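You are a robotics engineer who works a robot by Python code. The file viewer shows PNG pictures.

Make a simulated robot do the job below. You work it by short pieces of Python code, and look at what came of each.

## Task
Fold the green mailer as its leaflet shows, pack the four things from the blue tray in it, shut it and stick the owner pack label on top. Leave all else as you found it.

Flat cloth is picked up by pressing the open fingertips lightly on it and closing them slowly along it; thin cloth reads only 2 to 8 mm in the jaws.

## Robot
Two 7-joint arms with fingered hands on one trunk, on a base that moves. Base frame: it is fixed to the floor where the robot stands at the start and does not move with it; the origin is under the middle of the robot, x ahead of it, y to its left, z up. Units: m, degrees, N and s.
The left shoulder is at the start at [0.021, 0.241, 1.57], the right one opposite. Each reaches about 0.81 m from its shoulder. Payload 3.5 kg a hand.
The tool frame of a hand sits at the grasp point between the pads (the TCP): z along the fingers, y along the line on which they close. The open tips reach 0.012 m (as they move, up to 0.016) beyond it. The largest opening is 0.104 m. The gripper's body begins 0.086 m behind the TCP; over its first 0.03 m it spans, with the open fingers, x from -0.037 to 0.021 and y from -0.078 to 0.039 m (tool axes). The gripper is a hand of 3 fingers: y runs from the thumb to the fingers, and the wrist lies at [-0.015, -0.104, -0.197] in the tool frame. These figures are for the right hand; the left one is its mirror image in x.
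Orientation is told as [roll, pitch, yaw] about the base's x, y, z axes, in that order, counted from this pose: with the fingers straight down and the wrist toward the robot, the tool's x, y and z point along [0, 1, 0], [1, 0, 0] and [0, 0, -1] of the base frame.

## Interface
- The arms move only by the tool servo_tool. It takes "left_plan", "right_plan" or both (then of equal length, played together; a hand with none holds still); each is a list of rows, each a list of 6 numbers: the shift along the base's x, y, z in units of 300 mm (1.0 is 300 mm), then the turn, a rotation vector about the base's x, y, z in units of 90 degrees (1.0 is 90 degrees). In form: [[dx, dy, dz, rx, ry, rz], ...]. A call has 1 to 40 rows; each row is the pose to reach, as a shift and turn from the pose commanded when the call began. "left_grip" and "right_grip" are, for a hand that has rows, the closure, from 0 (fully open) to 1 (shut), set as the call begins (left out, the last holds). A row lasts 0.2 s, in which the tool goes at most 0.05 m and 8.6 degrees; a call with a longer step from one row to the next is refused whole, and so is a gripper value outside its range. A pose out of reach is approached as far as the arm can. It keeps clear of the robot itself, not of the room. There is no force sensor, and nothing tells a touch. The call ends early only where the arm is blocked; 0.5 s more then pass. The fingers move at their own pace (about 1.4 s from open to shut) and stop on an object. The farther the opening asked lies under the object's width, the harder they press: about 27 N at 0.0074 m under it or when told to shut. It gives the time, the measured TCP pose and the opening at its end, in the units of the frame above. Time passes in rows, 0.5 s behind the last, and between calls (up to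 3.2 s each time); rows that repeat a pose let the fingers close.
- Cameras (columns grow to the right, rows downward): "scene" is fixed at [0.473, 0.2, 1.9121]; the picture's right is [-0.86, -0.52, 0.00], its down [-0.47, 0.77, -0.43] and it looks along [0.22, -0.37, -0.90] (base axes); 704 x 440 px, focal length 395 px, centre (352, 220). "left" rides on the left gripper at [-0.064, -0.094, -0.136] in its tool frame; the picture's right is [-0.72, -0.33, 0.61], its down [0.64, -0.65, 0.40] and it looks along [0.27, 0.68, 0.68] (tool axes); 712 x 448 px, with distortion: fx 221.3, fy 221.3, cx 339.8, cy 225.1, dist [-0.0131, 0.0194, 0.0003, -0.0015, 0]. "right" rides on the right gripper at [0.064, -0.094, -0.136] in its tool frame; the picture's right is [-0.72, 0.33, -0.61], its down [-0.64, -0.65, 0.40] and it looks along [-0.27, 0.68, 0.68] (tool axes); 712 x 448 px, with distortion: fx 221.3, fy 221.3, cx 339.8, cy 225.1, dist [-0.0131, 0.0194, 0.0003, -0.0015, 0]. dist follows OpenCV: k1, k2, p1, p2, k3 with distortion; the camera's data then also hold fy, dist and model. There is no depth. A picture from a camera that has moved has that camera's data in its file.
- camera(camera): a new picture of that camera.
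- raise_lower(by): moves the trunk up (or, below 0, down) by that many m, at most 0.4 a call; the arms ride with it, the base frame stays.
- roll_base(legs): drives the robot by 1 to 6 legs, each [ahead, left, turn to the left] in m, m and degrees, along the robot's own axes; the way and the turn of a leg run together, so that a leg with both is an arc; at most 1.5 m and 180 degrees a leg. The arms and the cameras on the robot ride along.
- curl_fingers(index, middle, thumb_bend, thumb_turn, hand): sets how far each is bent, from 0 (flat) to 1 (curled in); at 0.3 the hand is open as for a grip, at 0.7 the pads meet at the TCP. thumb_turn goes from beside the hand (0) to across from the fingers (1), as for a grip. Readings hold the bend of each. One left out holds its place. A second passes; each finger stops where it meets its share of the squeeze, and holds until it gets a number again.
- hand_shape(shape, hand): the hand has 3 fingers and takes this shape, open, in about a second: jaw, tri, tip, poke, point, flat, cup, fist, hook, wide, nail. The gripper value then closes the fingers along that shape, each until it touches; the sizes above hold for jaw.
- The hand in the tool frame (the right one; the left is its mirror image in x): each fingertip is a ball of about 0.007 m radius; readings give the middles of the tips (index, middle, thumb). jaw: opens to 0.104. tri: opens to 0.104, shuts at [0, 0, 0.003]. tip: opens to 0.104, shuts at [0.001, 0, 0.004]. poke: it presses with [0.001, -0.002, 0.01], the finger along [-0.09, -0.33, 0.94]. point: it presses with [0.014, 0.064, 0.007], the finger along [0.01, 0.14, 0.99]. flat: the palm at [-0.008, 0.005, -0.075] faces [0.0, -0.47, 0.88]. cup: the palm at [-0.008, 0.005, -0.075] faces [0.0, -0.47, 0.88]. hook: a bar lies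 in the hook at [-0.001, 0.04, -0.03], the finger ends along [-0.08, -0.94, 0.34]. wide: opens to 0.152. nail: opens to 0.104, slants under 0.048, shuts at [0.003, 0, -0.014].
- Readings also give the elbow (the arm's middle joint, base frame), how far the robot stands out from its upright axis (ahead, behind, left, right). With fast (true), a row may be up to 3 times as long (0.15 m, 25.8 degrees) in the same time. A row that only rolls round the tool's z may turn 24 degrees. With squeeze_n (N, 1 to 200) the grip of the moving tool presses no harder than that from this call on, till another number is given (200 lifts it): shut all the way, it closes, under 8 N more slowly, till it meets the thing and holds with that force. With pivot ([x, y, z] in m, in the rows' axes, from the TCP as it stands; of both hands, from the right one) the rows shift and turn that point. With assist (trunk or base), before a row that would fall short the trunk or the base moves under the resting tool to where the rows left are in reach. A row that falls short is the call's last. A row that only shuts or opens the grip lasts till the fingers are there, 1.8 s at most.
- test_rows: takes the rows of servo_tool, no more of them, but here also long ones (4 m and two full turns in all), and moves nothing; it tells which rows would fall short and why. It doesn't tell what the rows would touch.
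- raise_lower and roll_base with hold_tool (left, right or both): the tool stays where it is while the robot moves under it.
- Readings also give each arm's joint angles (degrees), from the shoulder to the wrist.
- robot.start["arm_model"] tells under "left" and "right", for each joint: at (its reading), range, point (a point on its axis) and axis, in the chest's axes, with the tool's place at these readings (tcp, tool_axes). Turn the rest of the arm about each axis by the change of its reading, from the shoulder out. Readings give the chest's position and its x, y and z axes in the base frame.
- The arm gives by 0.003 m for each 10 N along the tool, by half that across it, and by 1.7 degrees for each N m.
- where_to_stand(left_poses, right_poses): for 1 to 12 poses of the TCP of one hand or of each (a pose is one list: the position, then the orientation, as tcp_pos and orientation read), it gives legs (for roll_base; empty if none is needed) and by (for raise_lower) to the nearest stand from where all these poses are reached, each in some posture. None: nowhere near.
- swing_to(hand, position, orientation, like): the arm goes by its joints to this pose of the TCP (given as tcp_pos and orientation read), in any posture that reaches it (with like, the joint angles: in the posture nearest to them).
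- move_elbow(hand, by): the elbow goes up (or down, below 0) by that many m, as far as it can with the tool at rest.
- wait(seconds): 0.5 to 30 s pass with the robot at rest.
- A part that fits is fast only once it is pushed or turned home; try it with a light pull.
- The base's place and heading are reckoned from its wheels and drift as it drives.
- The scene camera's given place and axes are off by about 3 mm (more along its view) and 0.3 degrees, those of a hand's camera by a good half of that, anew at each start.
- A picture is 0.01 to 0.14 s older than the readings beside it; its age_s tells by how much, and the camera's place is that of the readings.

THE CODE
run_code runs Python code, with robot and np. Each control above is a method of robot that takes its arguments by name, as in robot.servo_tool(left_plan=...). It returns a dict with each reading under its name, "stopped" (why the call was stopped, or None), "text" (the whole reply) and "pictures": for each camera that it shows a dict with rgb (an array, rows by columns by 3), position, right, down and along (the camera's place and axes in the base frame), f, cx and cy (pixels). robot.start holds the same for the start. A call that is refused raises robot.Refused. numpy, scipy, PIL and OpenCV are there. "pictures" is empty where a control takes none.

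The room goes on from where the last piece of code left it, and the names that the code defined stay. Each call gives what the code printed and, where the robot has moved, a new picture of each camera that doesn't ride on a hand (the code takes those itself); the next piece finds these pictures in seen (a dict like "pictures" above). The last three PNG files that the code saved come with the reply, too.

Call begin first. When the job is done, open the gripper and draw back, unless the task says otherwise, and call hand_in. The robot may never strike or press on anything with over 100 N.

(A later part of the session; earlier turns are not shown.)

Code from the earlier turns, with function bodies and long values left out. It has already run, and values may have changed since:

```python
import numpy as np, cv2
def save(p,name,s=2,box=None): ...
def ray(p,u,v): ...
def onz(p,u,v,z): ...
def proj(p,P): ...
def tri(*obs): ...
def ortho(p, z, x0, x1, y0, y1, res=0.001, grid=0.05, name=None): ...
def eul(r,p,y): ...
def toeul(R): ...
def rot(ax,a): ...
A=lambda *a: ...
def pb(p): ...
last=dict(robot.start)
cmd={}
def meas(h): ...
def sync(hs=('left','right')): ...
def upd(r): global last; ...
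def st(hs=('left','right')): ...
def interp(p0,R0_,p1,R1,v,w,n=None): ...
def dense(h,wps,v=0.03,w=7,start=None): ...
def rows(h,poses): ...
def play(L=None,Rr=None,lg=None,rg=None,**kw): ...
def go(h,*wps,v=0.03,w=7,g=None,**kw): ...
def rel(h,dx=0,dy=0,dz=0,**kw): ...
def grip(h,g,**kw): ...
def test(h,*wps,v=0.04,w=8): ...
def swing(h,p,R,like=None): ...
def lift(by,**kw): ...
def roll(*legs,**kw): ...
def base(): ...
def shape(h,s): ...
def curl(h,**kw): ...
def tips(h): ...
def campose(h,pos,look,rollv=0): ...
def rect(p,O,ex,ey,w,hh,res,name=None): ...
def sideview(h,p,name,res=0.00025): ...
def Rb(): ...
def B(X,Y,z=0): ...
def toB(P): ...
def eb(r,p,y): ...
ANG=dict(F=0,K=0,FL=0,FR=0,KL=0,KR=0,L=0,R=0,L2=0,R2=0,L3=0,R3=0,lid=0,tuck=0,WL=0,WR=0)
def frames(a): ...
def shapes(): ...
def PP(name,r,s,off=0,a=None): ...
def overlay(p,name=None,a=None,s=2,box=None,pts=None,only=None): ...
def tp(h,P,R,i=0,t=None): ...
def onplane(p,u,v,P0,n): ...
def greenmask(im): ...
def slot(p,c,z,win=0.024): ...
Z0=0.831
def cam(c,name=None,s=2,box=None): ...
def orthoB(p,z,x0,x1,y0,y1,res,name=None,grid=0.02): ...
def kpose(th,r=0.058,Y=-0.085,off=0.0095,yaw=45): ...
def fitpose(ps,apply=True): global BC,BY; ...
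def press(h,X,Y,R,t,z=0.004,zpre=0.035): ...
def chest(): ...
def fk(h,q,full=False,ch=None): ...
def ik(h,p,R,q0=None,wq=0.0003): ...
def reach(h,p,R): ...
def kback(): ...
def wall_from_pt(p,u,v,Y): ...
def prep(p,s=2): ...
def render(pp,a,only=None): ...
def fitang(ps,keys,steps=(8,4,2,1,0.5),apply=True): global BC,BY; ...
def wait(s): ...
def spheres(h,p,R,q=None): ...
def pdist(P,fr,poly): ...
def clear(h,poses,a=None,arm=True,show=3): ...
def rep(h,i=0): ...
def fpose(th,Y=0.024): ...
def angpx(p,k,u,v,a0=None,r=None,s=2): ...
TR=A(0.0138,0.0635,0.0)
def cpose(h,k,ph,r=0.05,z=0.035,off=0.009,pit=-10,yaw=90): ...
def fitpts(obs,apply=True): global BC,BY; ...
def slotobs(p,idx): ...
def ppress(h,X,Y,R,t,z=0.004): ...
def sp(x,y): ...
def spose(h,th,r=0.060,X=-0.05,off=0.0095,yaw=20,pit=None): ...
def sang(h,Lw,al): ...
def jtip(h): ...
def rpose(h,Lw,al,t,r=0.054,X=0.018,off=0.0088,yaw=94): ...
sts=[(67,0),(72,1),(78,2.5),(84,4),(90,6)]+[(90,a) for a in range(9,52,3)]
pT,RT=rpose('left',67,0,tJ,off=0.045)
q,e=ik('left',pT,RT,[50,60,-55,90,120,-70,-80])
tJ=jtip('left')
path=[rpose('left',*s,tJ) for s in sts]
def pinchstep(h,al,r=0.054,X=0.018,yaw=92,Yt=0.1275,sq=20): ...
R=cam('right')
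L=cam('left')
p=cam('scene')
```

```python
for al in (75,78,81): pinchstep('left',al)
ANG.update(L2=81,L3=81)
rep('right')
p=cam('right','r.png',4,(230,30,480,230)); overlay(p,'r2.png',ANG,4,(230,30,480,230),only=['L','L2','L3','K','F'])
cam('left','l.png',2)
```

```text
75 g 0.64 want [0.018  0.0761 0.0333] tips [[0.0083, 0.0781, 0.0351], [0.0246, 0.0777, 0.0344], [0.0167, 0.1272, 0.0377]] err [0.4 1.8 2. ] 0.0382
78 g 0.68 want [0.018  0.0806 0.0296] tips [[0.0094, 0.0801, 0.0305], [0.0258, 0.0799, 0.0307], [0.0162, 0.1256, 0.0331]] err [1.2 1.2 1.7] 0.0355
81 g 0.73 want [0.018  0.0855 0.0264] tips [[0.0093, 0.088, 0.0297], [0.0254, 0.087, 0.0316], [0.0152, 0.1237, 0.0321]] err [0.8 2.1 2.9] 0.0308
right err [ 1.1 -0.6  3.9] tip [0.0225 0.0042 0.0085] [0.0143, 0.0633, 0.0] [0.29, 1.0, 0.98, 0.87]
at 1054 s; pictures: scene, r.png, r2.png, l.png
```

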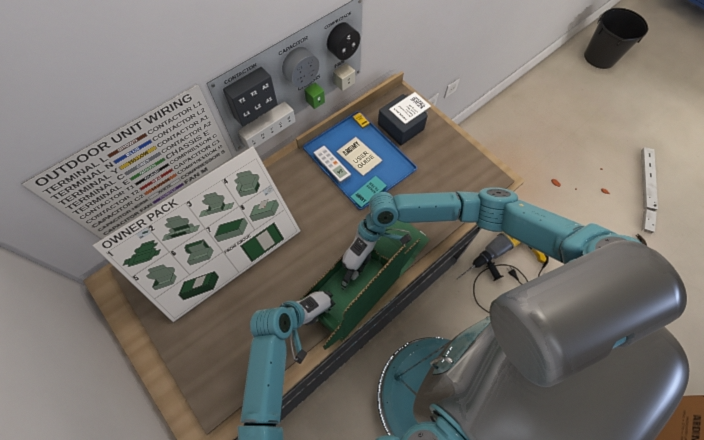

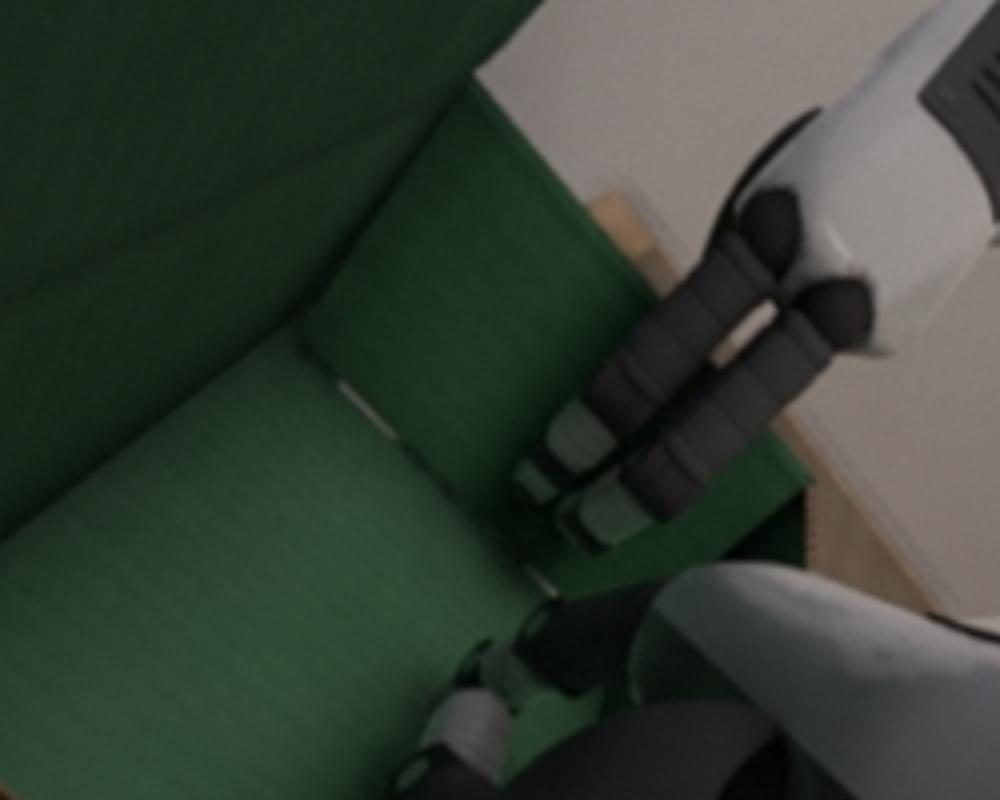

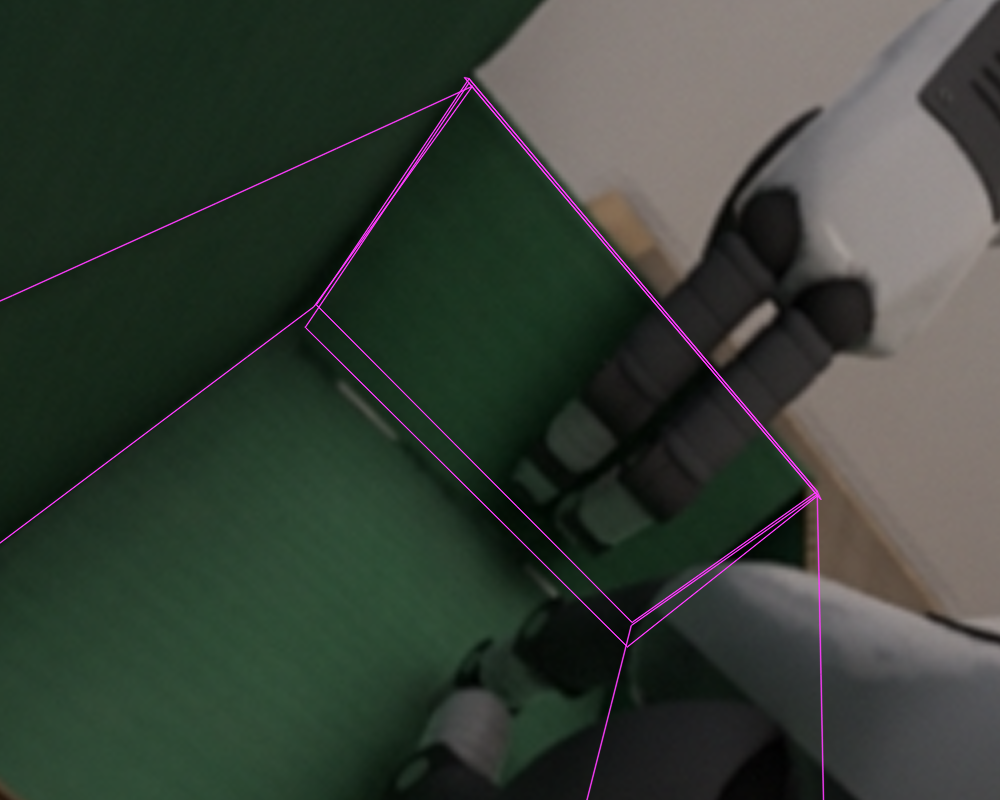

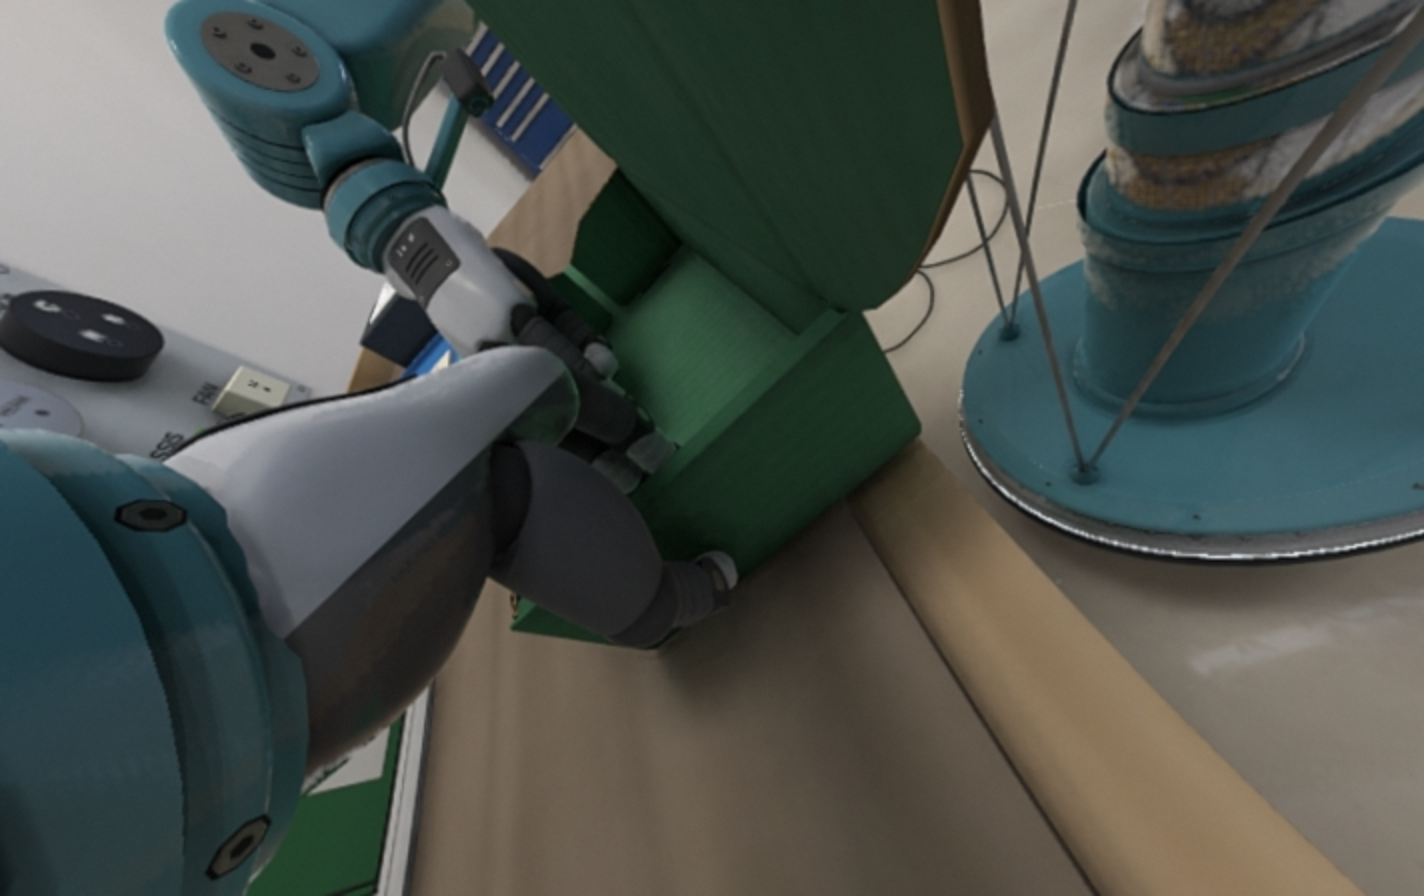

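```python
for al in (84,87,90): pinchstep('left',al)
ANG.update(L2=90,L3=90)
rep('right')
p=cam('right','r.png',4,(230,30,480,230))
cam('left','l.png',2)
```

```text
84 g 0.78 want [0.018  0.0907 0.0237] tips [[0.0098, 0.0871, 0.0287], [0.0274, 0.086, 0.0288], [0.0157, 0.1206, 0.0301]] err [ 1.6 -2.4  4.3] 0.0263
87 g 0.83 want [0.018  0.0961 0.0216] tips [[0.01, 0.088, 0.0274], [0.0276, 0.088, 0.0284], [0.0166, 0.1216, 0.0293]] err [ 1.9 -3.   5.8] 0.0255
90 g 0.89 want [0.018  0.1017 0.02  ] tips [[0.0094, 0.0888, 0.0278], [0.0269, 0.0877, 0.0285], [0.017, 0.1221, 0.029]] err [ 2.3 -5.3  7.2] 0.0258
right err [ 0.7 -1.4  3.5] tip [0.0226 0.002  0.0086] [0.0138, 0.0619, -0.0007] [0.28, 1.0, 0.98, 0.87]
at 1056 s; pictures: scene, r.png, l.png
```

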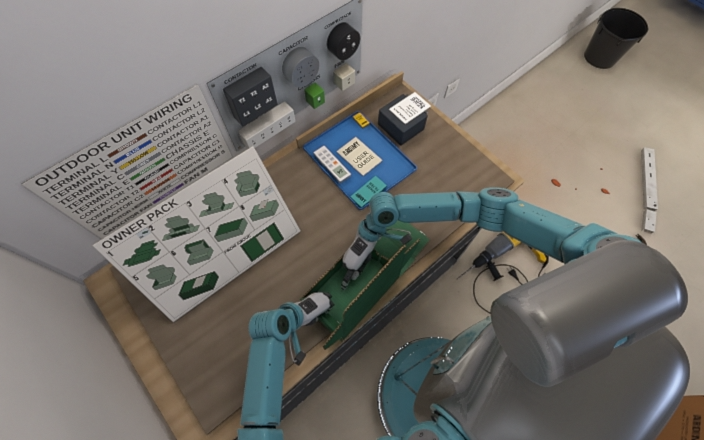

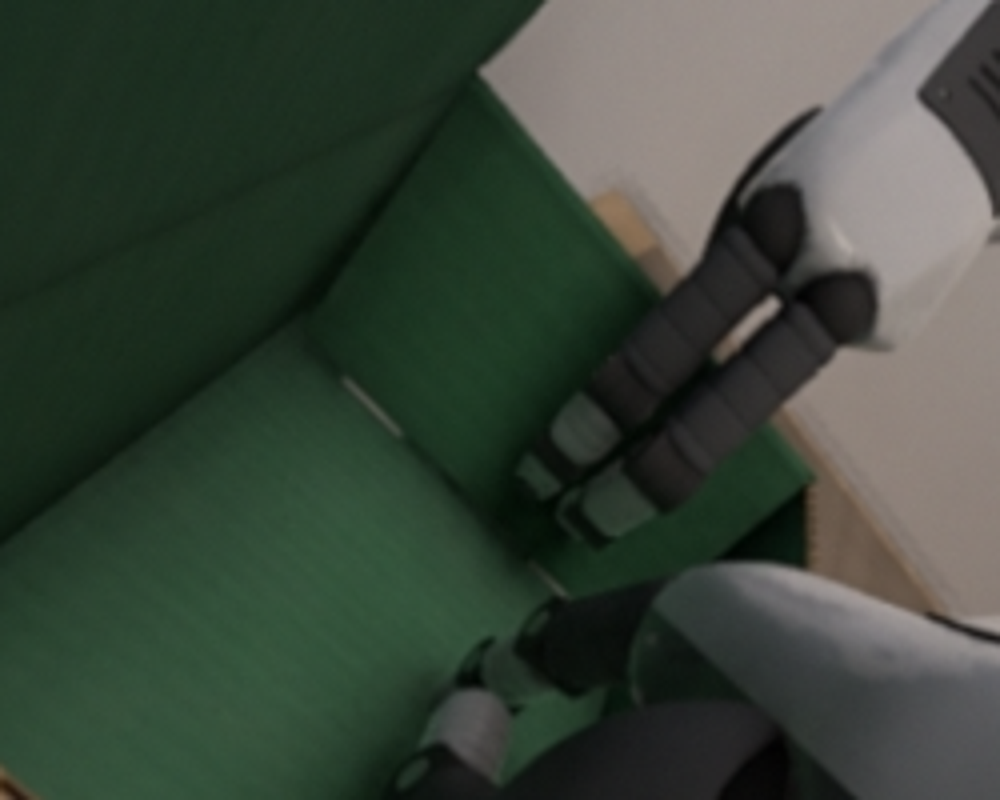

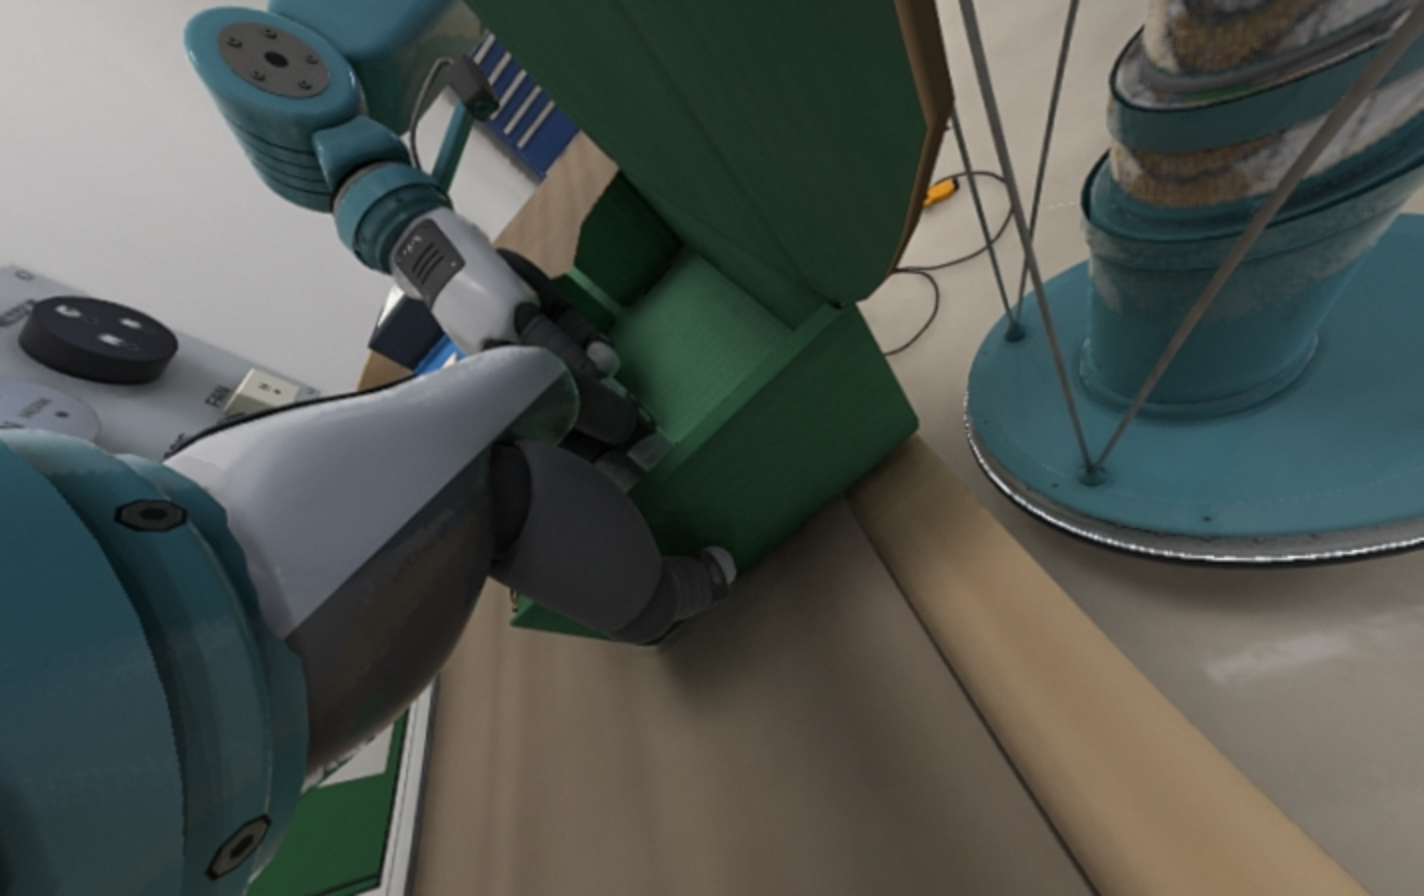

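```python
for uv in [(342,378),(402,436),(530,562),(565,595),(305,325),(478,72),(812,480)]:
    print(uv,[toB(onz(p,230+uv[0]/4-0.375,30+uv[1]/4-0.375,Z0+z)).round(4) for z in (0.004,0.075)])
pm=meas('left')[0]
print(toB(pm),toB(cmd['left'][0]))
go('left',(pm+A(0,0,0.001),cmd['left'][1]),v=0.004,g=0.89,squeeze_n=20)
print(toB(tips('left')).round(4),(Rb().T@(meas('left')[0]-cmd['left'][0])*1000).round(1),last['left_grip_width'])
p=cam('right','r.png',4,(230,30,480,230))
cam('left','l.png',2)
```

```text
(342, 378) [array([-0.0507,  0.0886,  0.004 ]), array([-0.0414, -0.0375,  0.075 ])]
(402, 436) [array([-0.0276,  0.089 ,  0.004 ]), array([-0.0303, -0.0373,  0.075 ])]
(530, 562) [array([0.0263, 0.089 , 0.004 ]), array([-0.0043, -0.0373,  0.075 ])]
(565, 595) [array([0.042 , 0.0897, 0.004 ]), array([ 0.0033, -0.037 ,  0.075 ])]
(305, 325) [array([-0.0678,  0.0954,  0.004 ]), array([-0.0497, -0.0343,  0.075 ])]
(478, 72) [array([-0.111 ,  0.4096,  0.004 ]), array([-0.0706,  0.1175,  0.075 ])]
(812, 480) [array([0.1741, 0.396 , 0.004 ]), array([0.0671, 0.1109, 0.075 ])]
[0.01730785 0.10926951 0.0307    ] [0.015  0.1146 0.0235]
[[0.0105 0.0883 0.0286]
 [0.0274 0.0886 0.0296]
 [0.018  0.1231 0.031 ]] [ 1.  -0.7  0.5] 0.0255
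at 1057 s; pictures: scene, r.png, l.png
```

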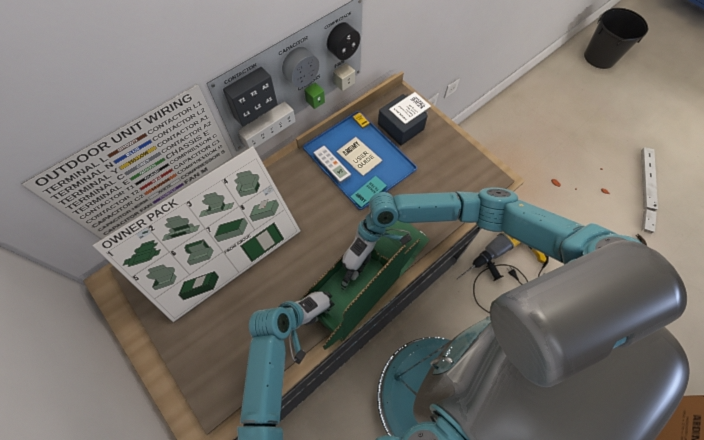

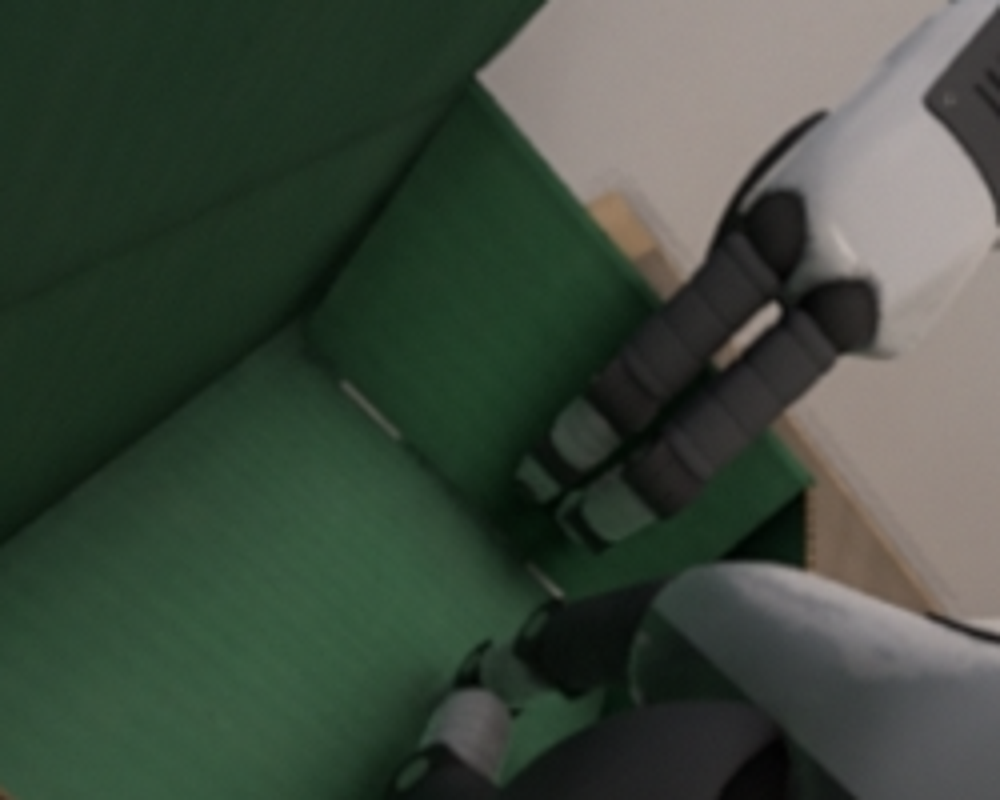

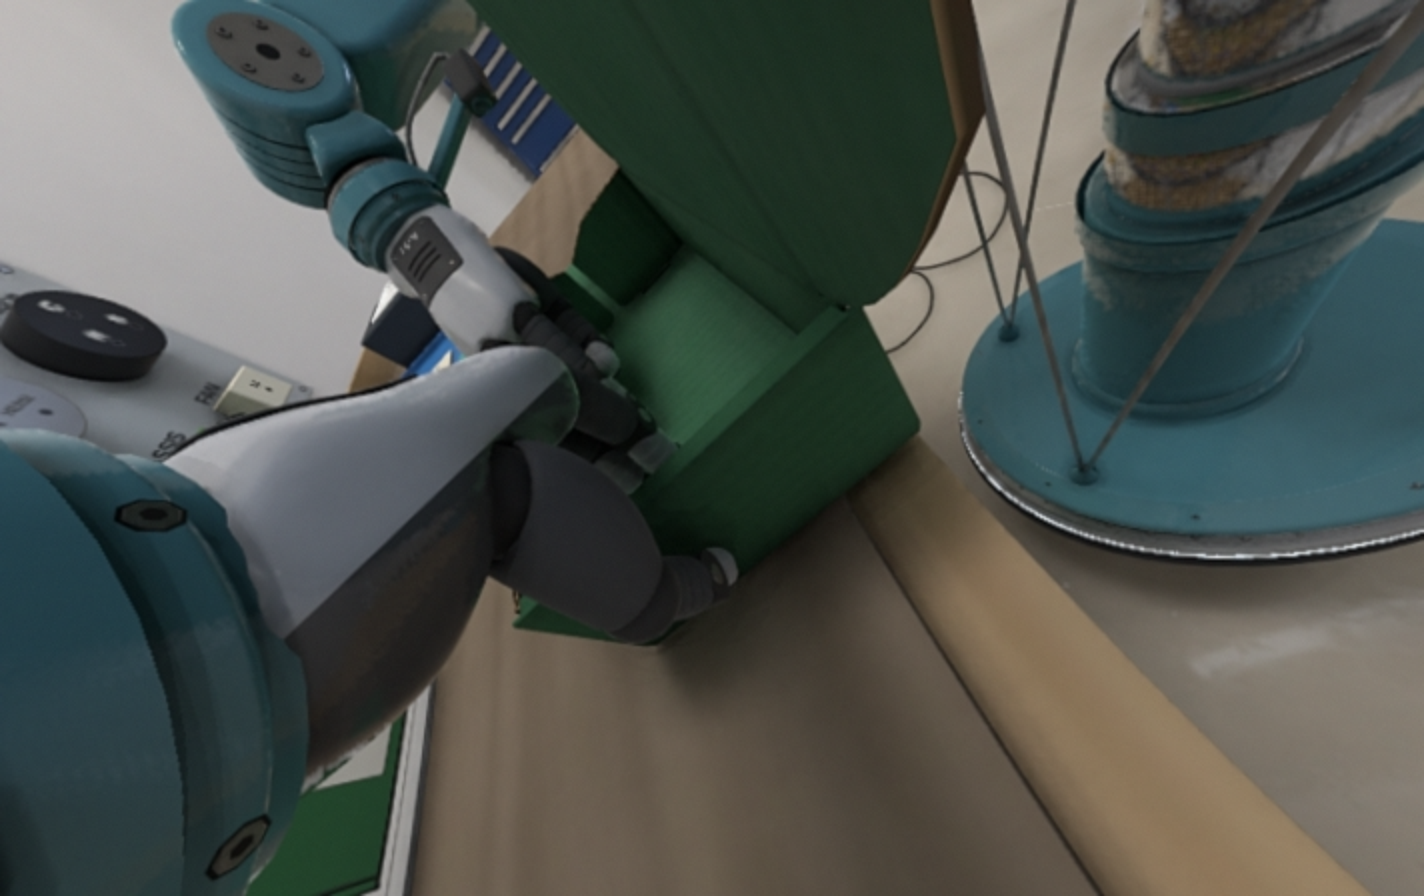

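```python
def lrep(h='left'): print(toB(tips(h)).round(4).tolist(),(Rb().T@(meas(h)[0]-cmd[h][0])*1000).round(1),last[h+'_grip_width'])
go('left',(cmd['left'][0]+A(0,0,0.002),cmd['left'][1]),v=0.002,g=1.0,squeeze_n=28); lrep()
wait(2); lrep()
rep('right')
p=cam('right','r.png',4,(230,30,480,230))
cam('left','l.png',2)
```

```text
[[0.0107, 0.101, 0.0296], [0.0282, 0.0983, 0.0301], [0.0169, 0.1221, 0.03]] [ 0.5  3.7 -2.9] 0.0201
[[0.0125, 0.1015, 0.0299], [0.0286, 0.1005, 0.0308], [0.0176, 0.1192, 0.0312]] [ 0.6  2.  -1. ] 0.011
right err [ 1.1 -0.3  6.1] tip [0.0223 0.0034 0.0106] [0.0144, 0.0622, 0.0] [0.29, 1.0, 0.98, 0.87]
at 1059 s; pictures: scene, r.png, l.png
```

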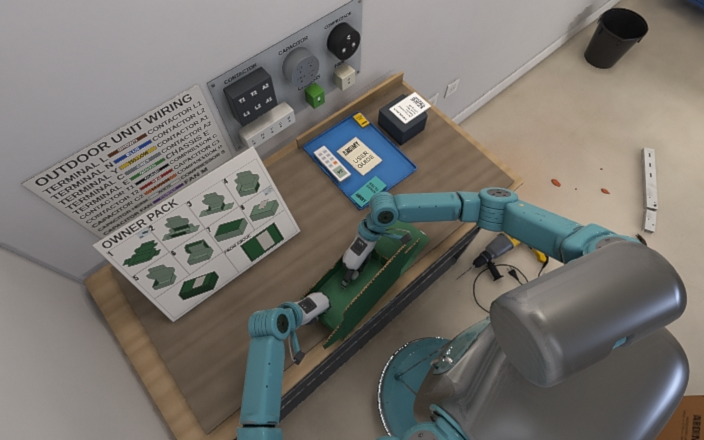

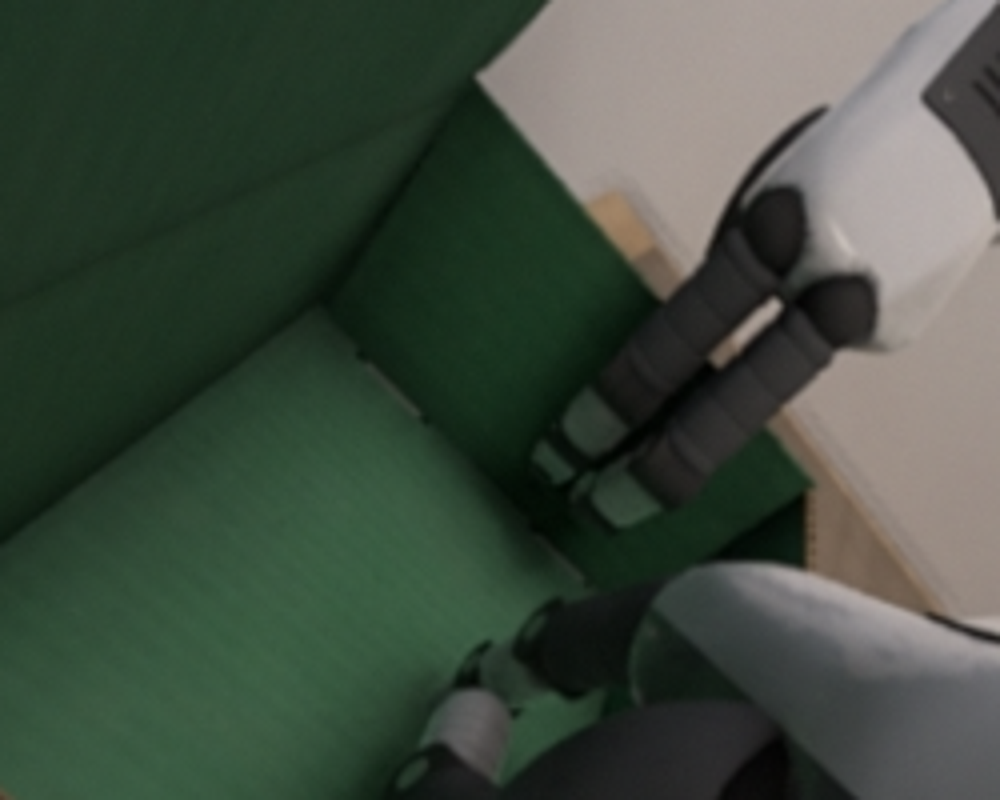

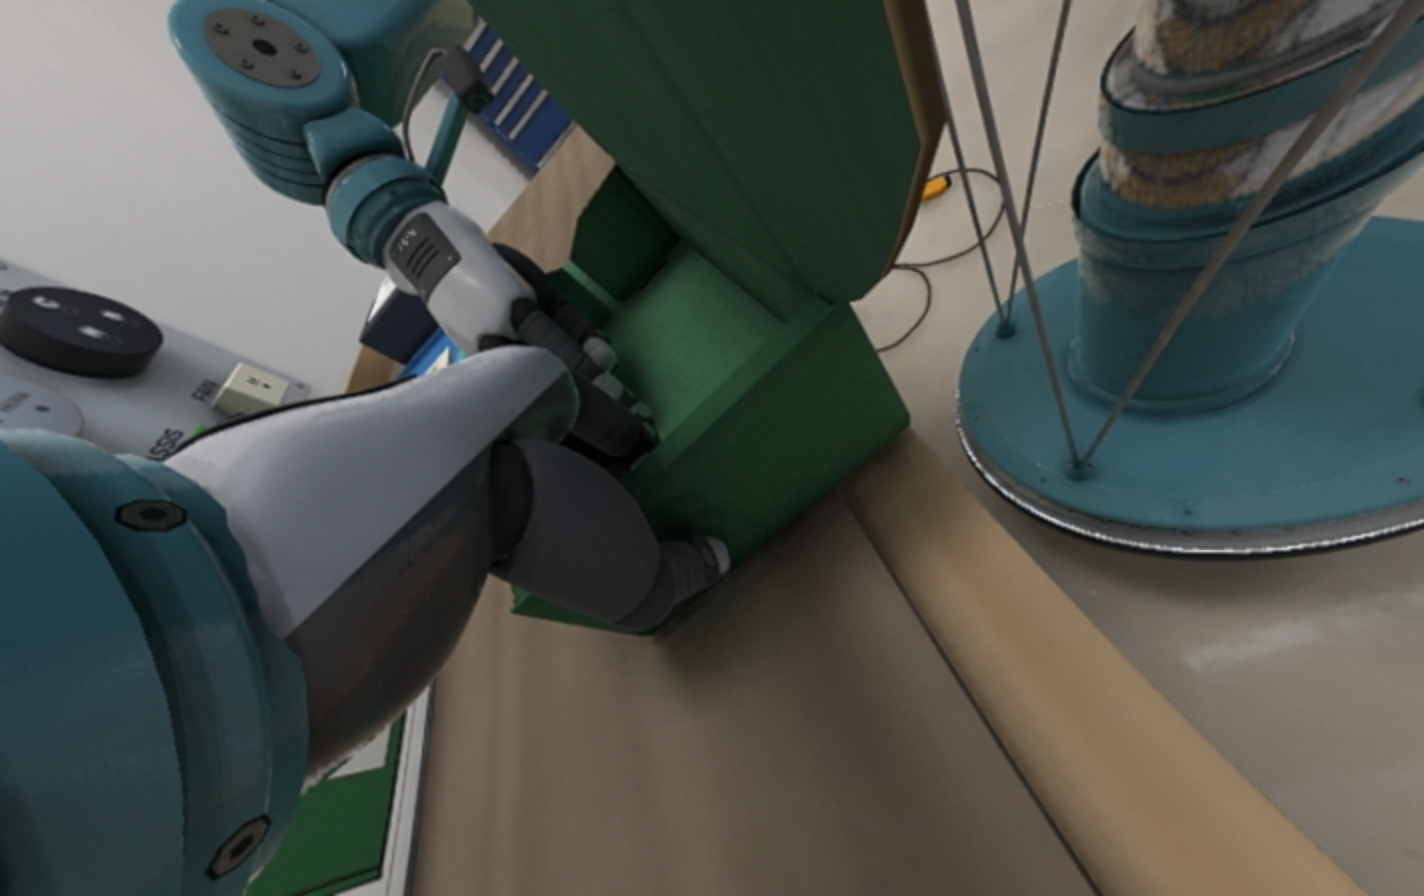

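```python
pm=meas('left')[0]
go('left',(pm+A(0,0,-0.003),cmd['left'][1]),v=0.002,g=1.0,squeeze_n=28); lrep(); rep('right')
wait(30); wait(30); lrep(); rep('right')
p=cam('right','r.png',6,(280,70,420,200))
for uv in [(366,360),(420,415),(540,535),(582,580)]:
    print(uv,[toB(onz(p,230+uv[0]/4-0.375,30+uv[1]/4-0.375,Z0+z)).round(4) for z in (0.004,)])
```

```text
[[0.0128, 0.101, 0.0292], [0.0288, 0.1007, 0.0304], [0.0178, 0.1194, 0.0307]] [0.3 0.3 2.5] 0.0111
right err [ 0.8 -0.7  6.1] tip [0.0219 0.0038 0.0109] [0.0146, 0.063, -0.0003] [0.29, 1.0, 0.98, 0.87]
[[0.0117, 0.1024, 0.0281], [0.0289, 0.1018, 0.0303], [0.0166, 0.1216, 0.03]] [0.1 2.1 1.6] 0.0115
right err [0.9 0.1 6.1] tip [0.0221 0.0046 0.0109] [0.0146, 0.063, -0.0003] [0.29, 1.0, 0.98, 0.87]
(366, 360) [array([-0.0491,  0.1105,  0.004 ])]
(420, 415) [array([-0.0266,  0.1101,  0.004 ])]
(540, 535) [array([0.0269, 0.1103, 0.004 ])]
(582, 580) [array([0.0475, 0.1089, 0.004 ])]
at 1120 s; pictures: scene, r.png
```

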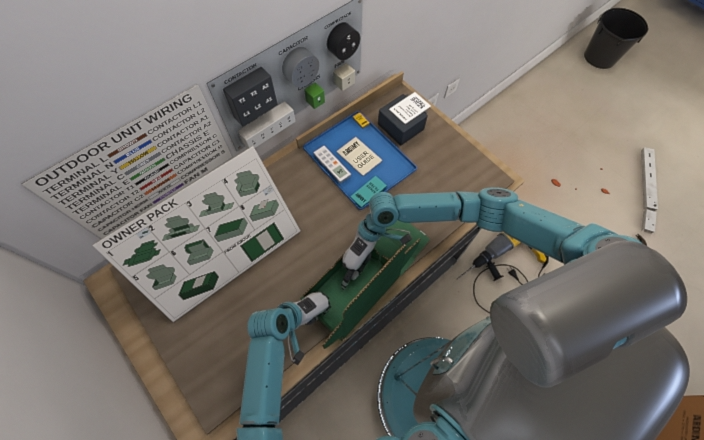

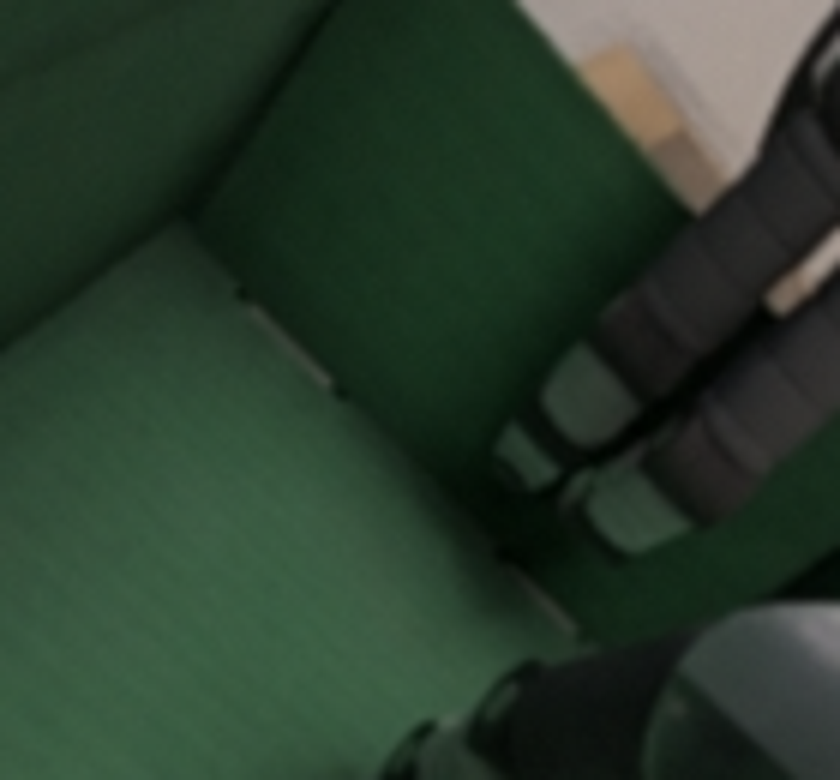

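```python
go('left',(cmd['left'][0]+A(0,0,0.002),cmd['left'][1]),v=0.002,g=0.6); wait(2); lrep(); rep('right')
p=cam('right','r.png',6,(280,70,420,200))
overlay(p,'r2.png',ANG,2)
cam('left','l.png',2)
```

```text
[[0.0101, 0.085, 0.0275], [0.0281, 0.0839, 0.0285], [0.0193, 0.1409, 0.0284]] [0.1 1.6 0.3] 0.0403
right err [1.1 0.8 4.4] tip [0.022  0.0053 0.0092] [0.0146, 0.063, -0.0003] [0.29, 1.0, 0.98, 0.87]
at 1123 s; pictures: scene, r.png, r2.png, l.png
```

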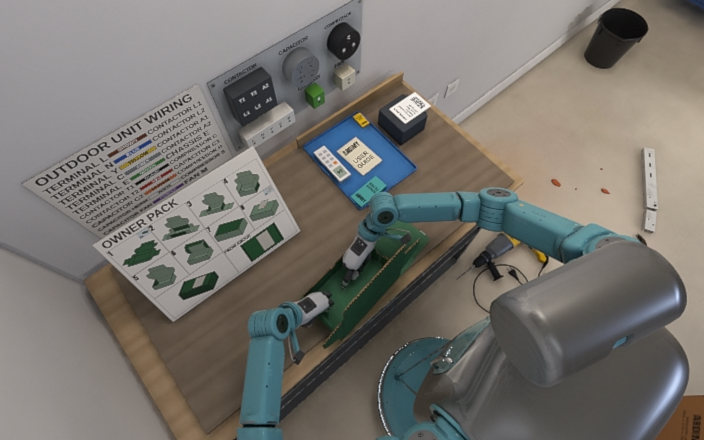

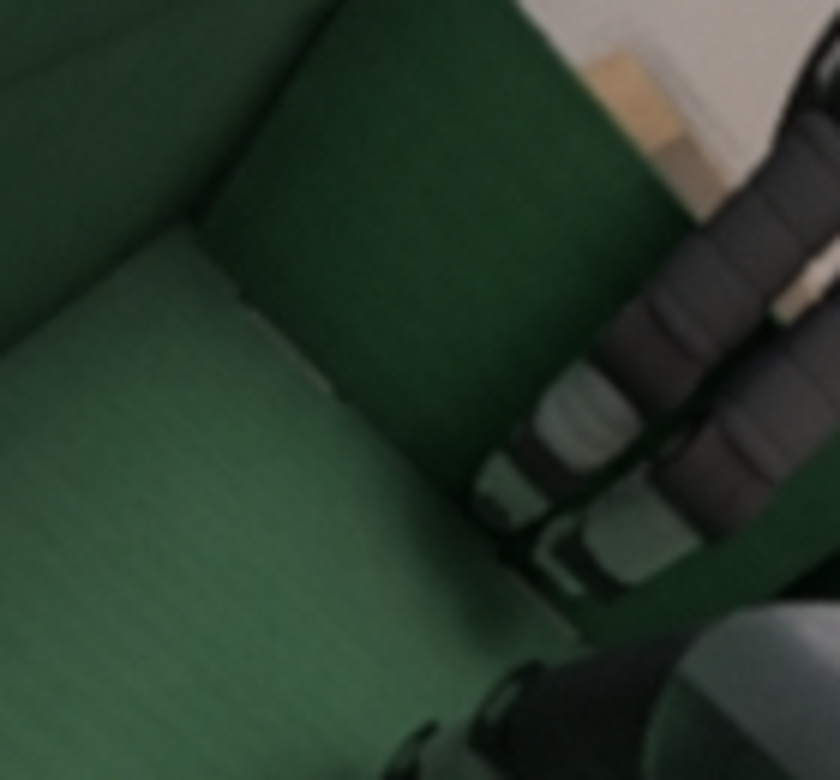

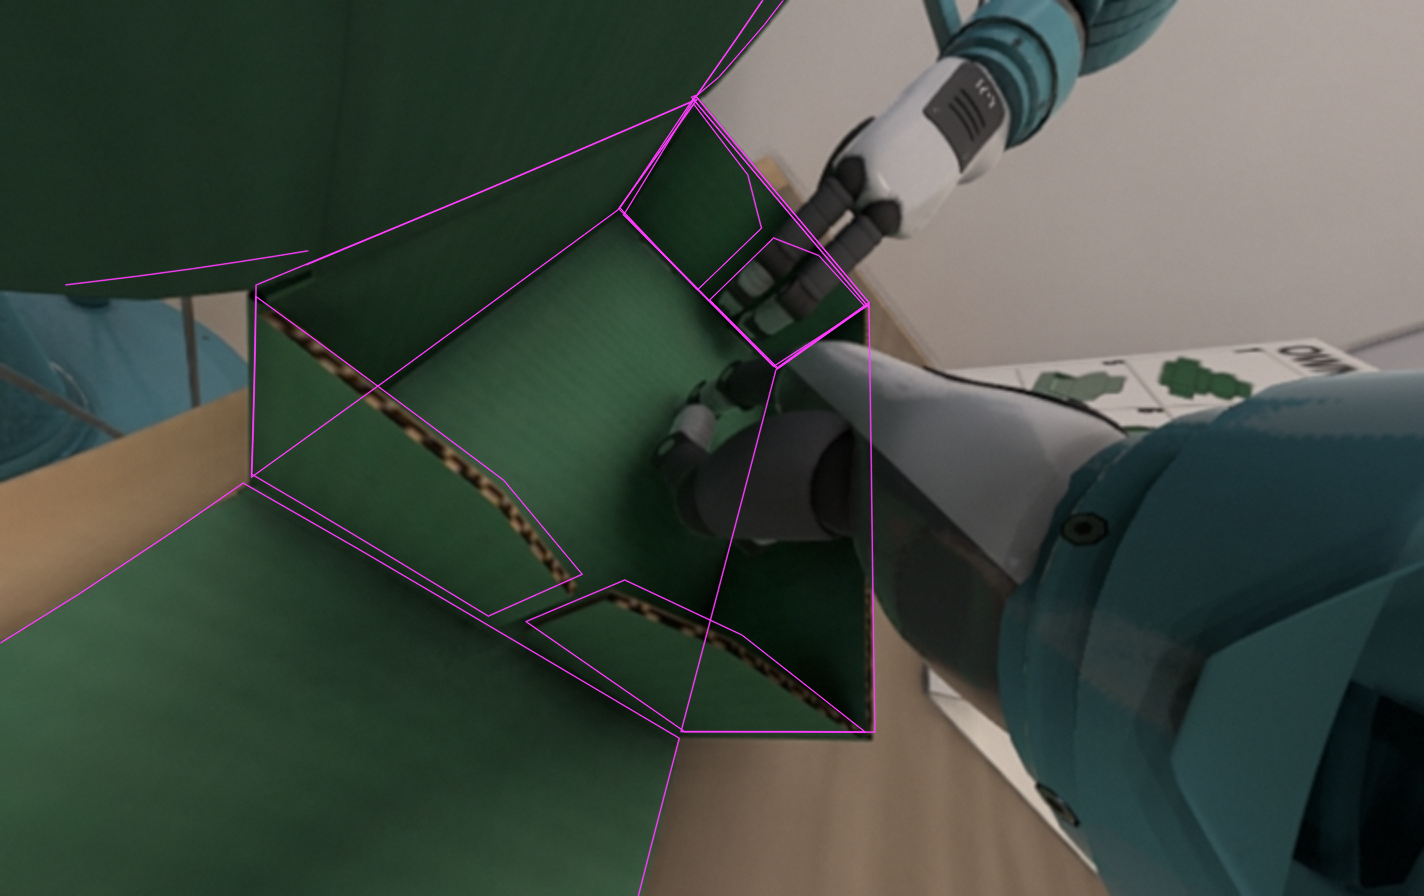

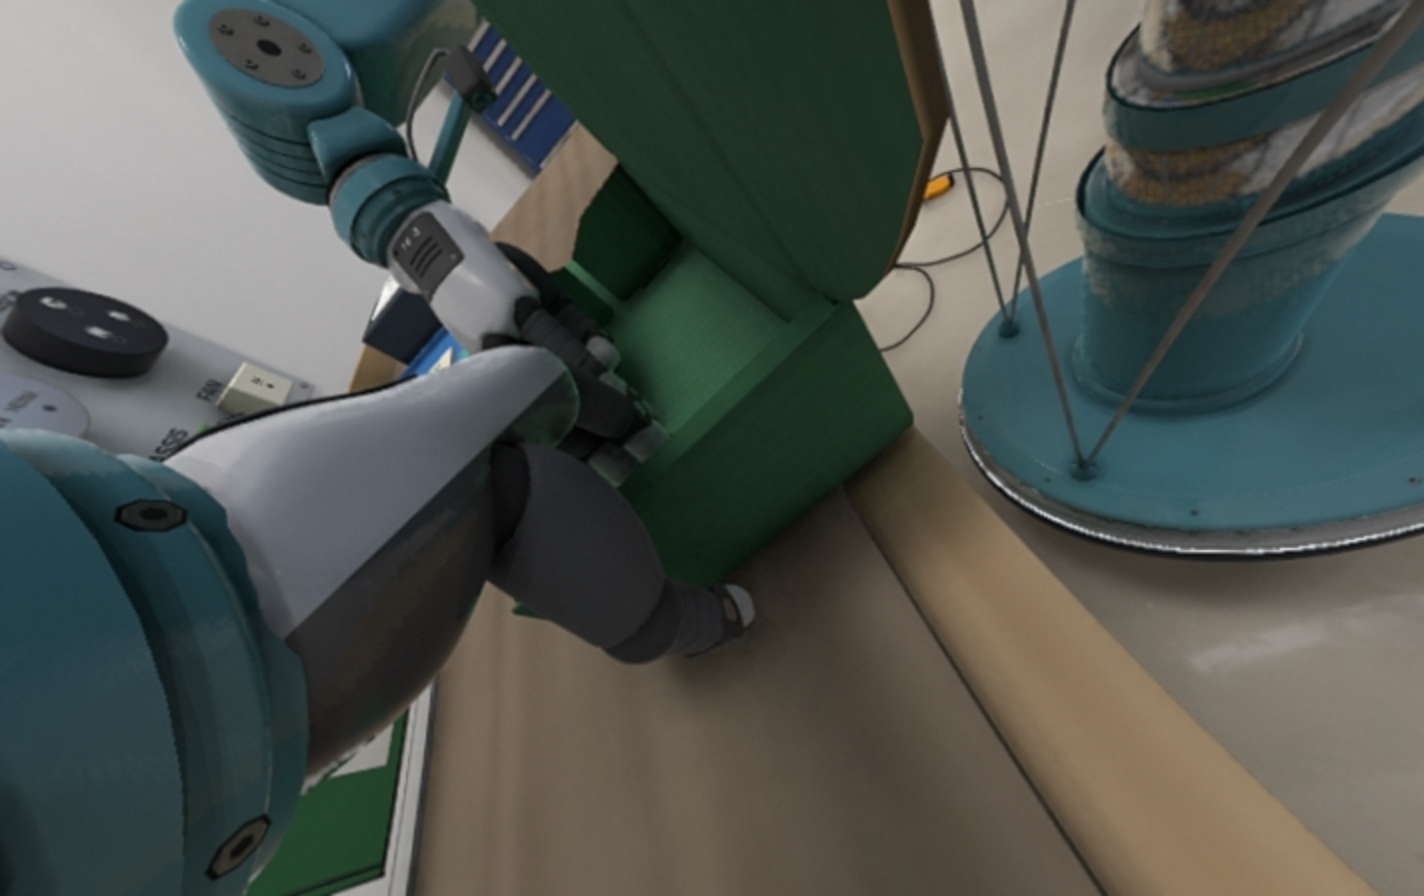

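```python
Rr0=cmd['right'][1]
w1=tp('right',B(0.022,0.005,0.10),Rr0,t=TR); w2=tp('right',B(0.05,-0.2,0.12),Rr0,t=TR)
clear('right',dense('right',[w1,w2],0.03,7))
go('right',w1,v=0.02); go('right',w2); st('right')
print(base())
p=cam('right'); overlay(p,'r.png',ANG,2)
p=cam('scene'); overlay(p,'s.png',ANG,4,(230,190,480,430))
```

```text
right reach 0.485 [(('cam', 'WR'), 0.011, 1), (('knuck', 'F'), 0.033, 0), (('fore', 'WR'), 0.033, 0)] [ 66.  35. -52.  80.  94. -84. -59.]
right pos [ 0.6947 -0.1162  0.9525] rpy [ 0.  -0.2 94.4] err mm [-0.1 -0.6  1.5] deg 0.2 w 0.0961 J [66.0, 35.1, -51.0, 80.4, 93.6, -84.8, -59.2] elb [ 0.47 -0.35  1.1 ]
robot (bench) [0.182 0.049] -0.1 chest [0.225 0.051 1.217] [[0.9436, -0.3091, -0.1184], [0.3113, 0.9503, -0.0001], [0.1126, -0.0368, 0.993]] [-0.312, 0.442]
None
at 1126 s; pictures: scene, r.png, s.png
```

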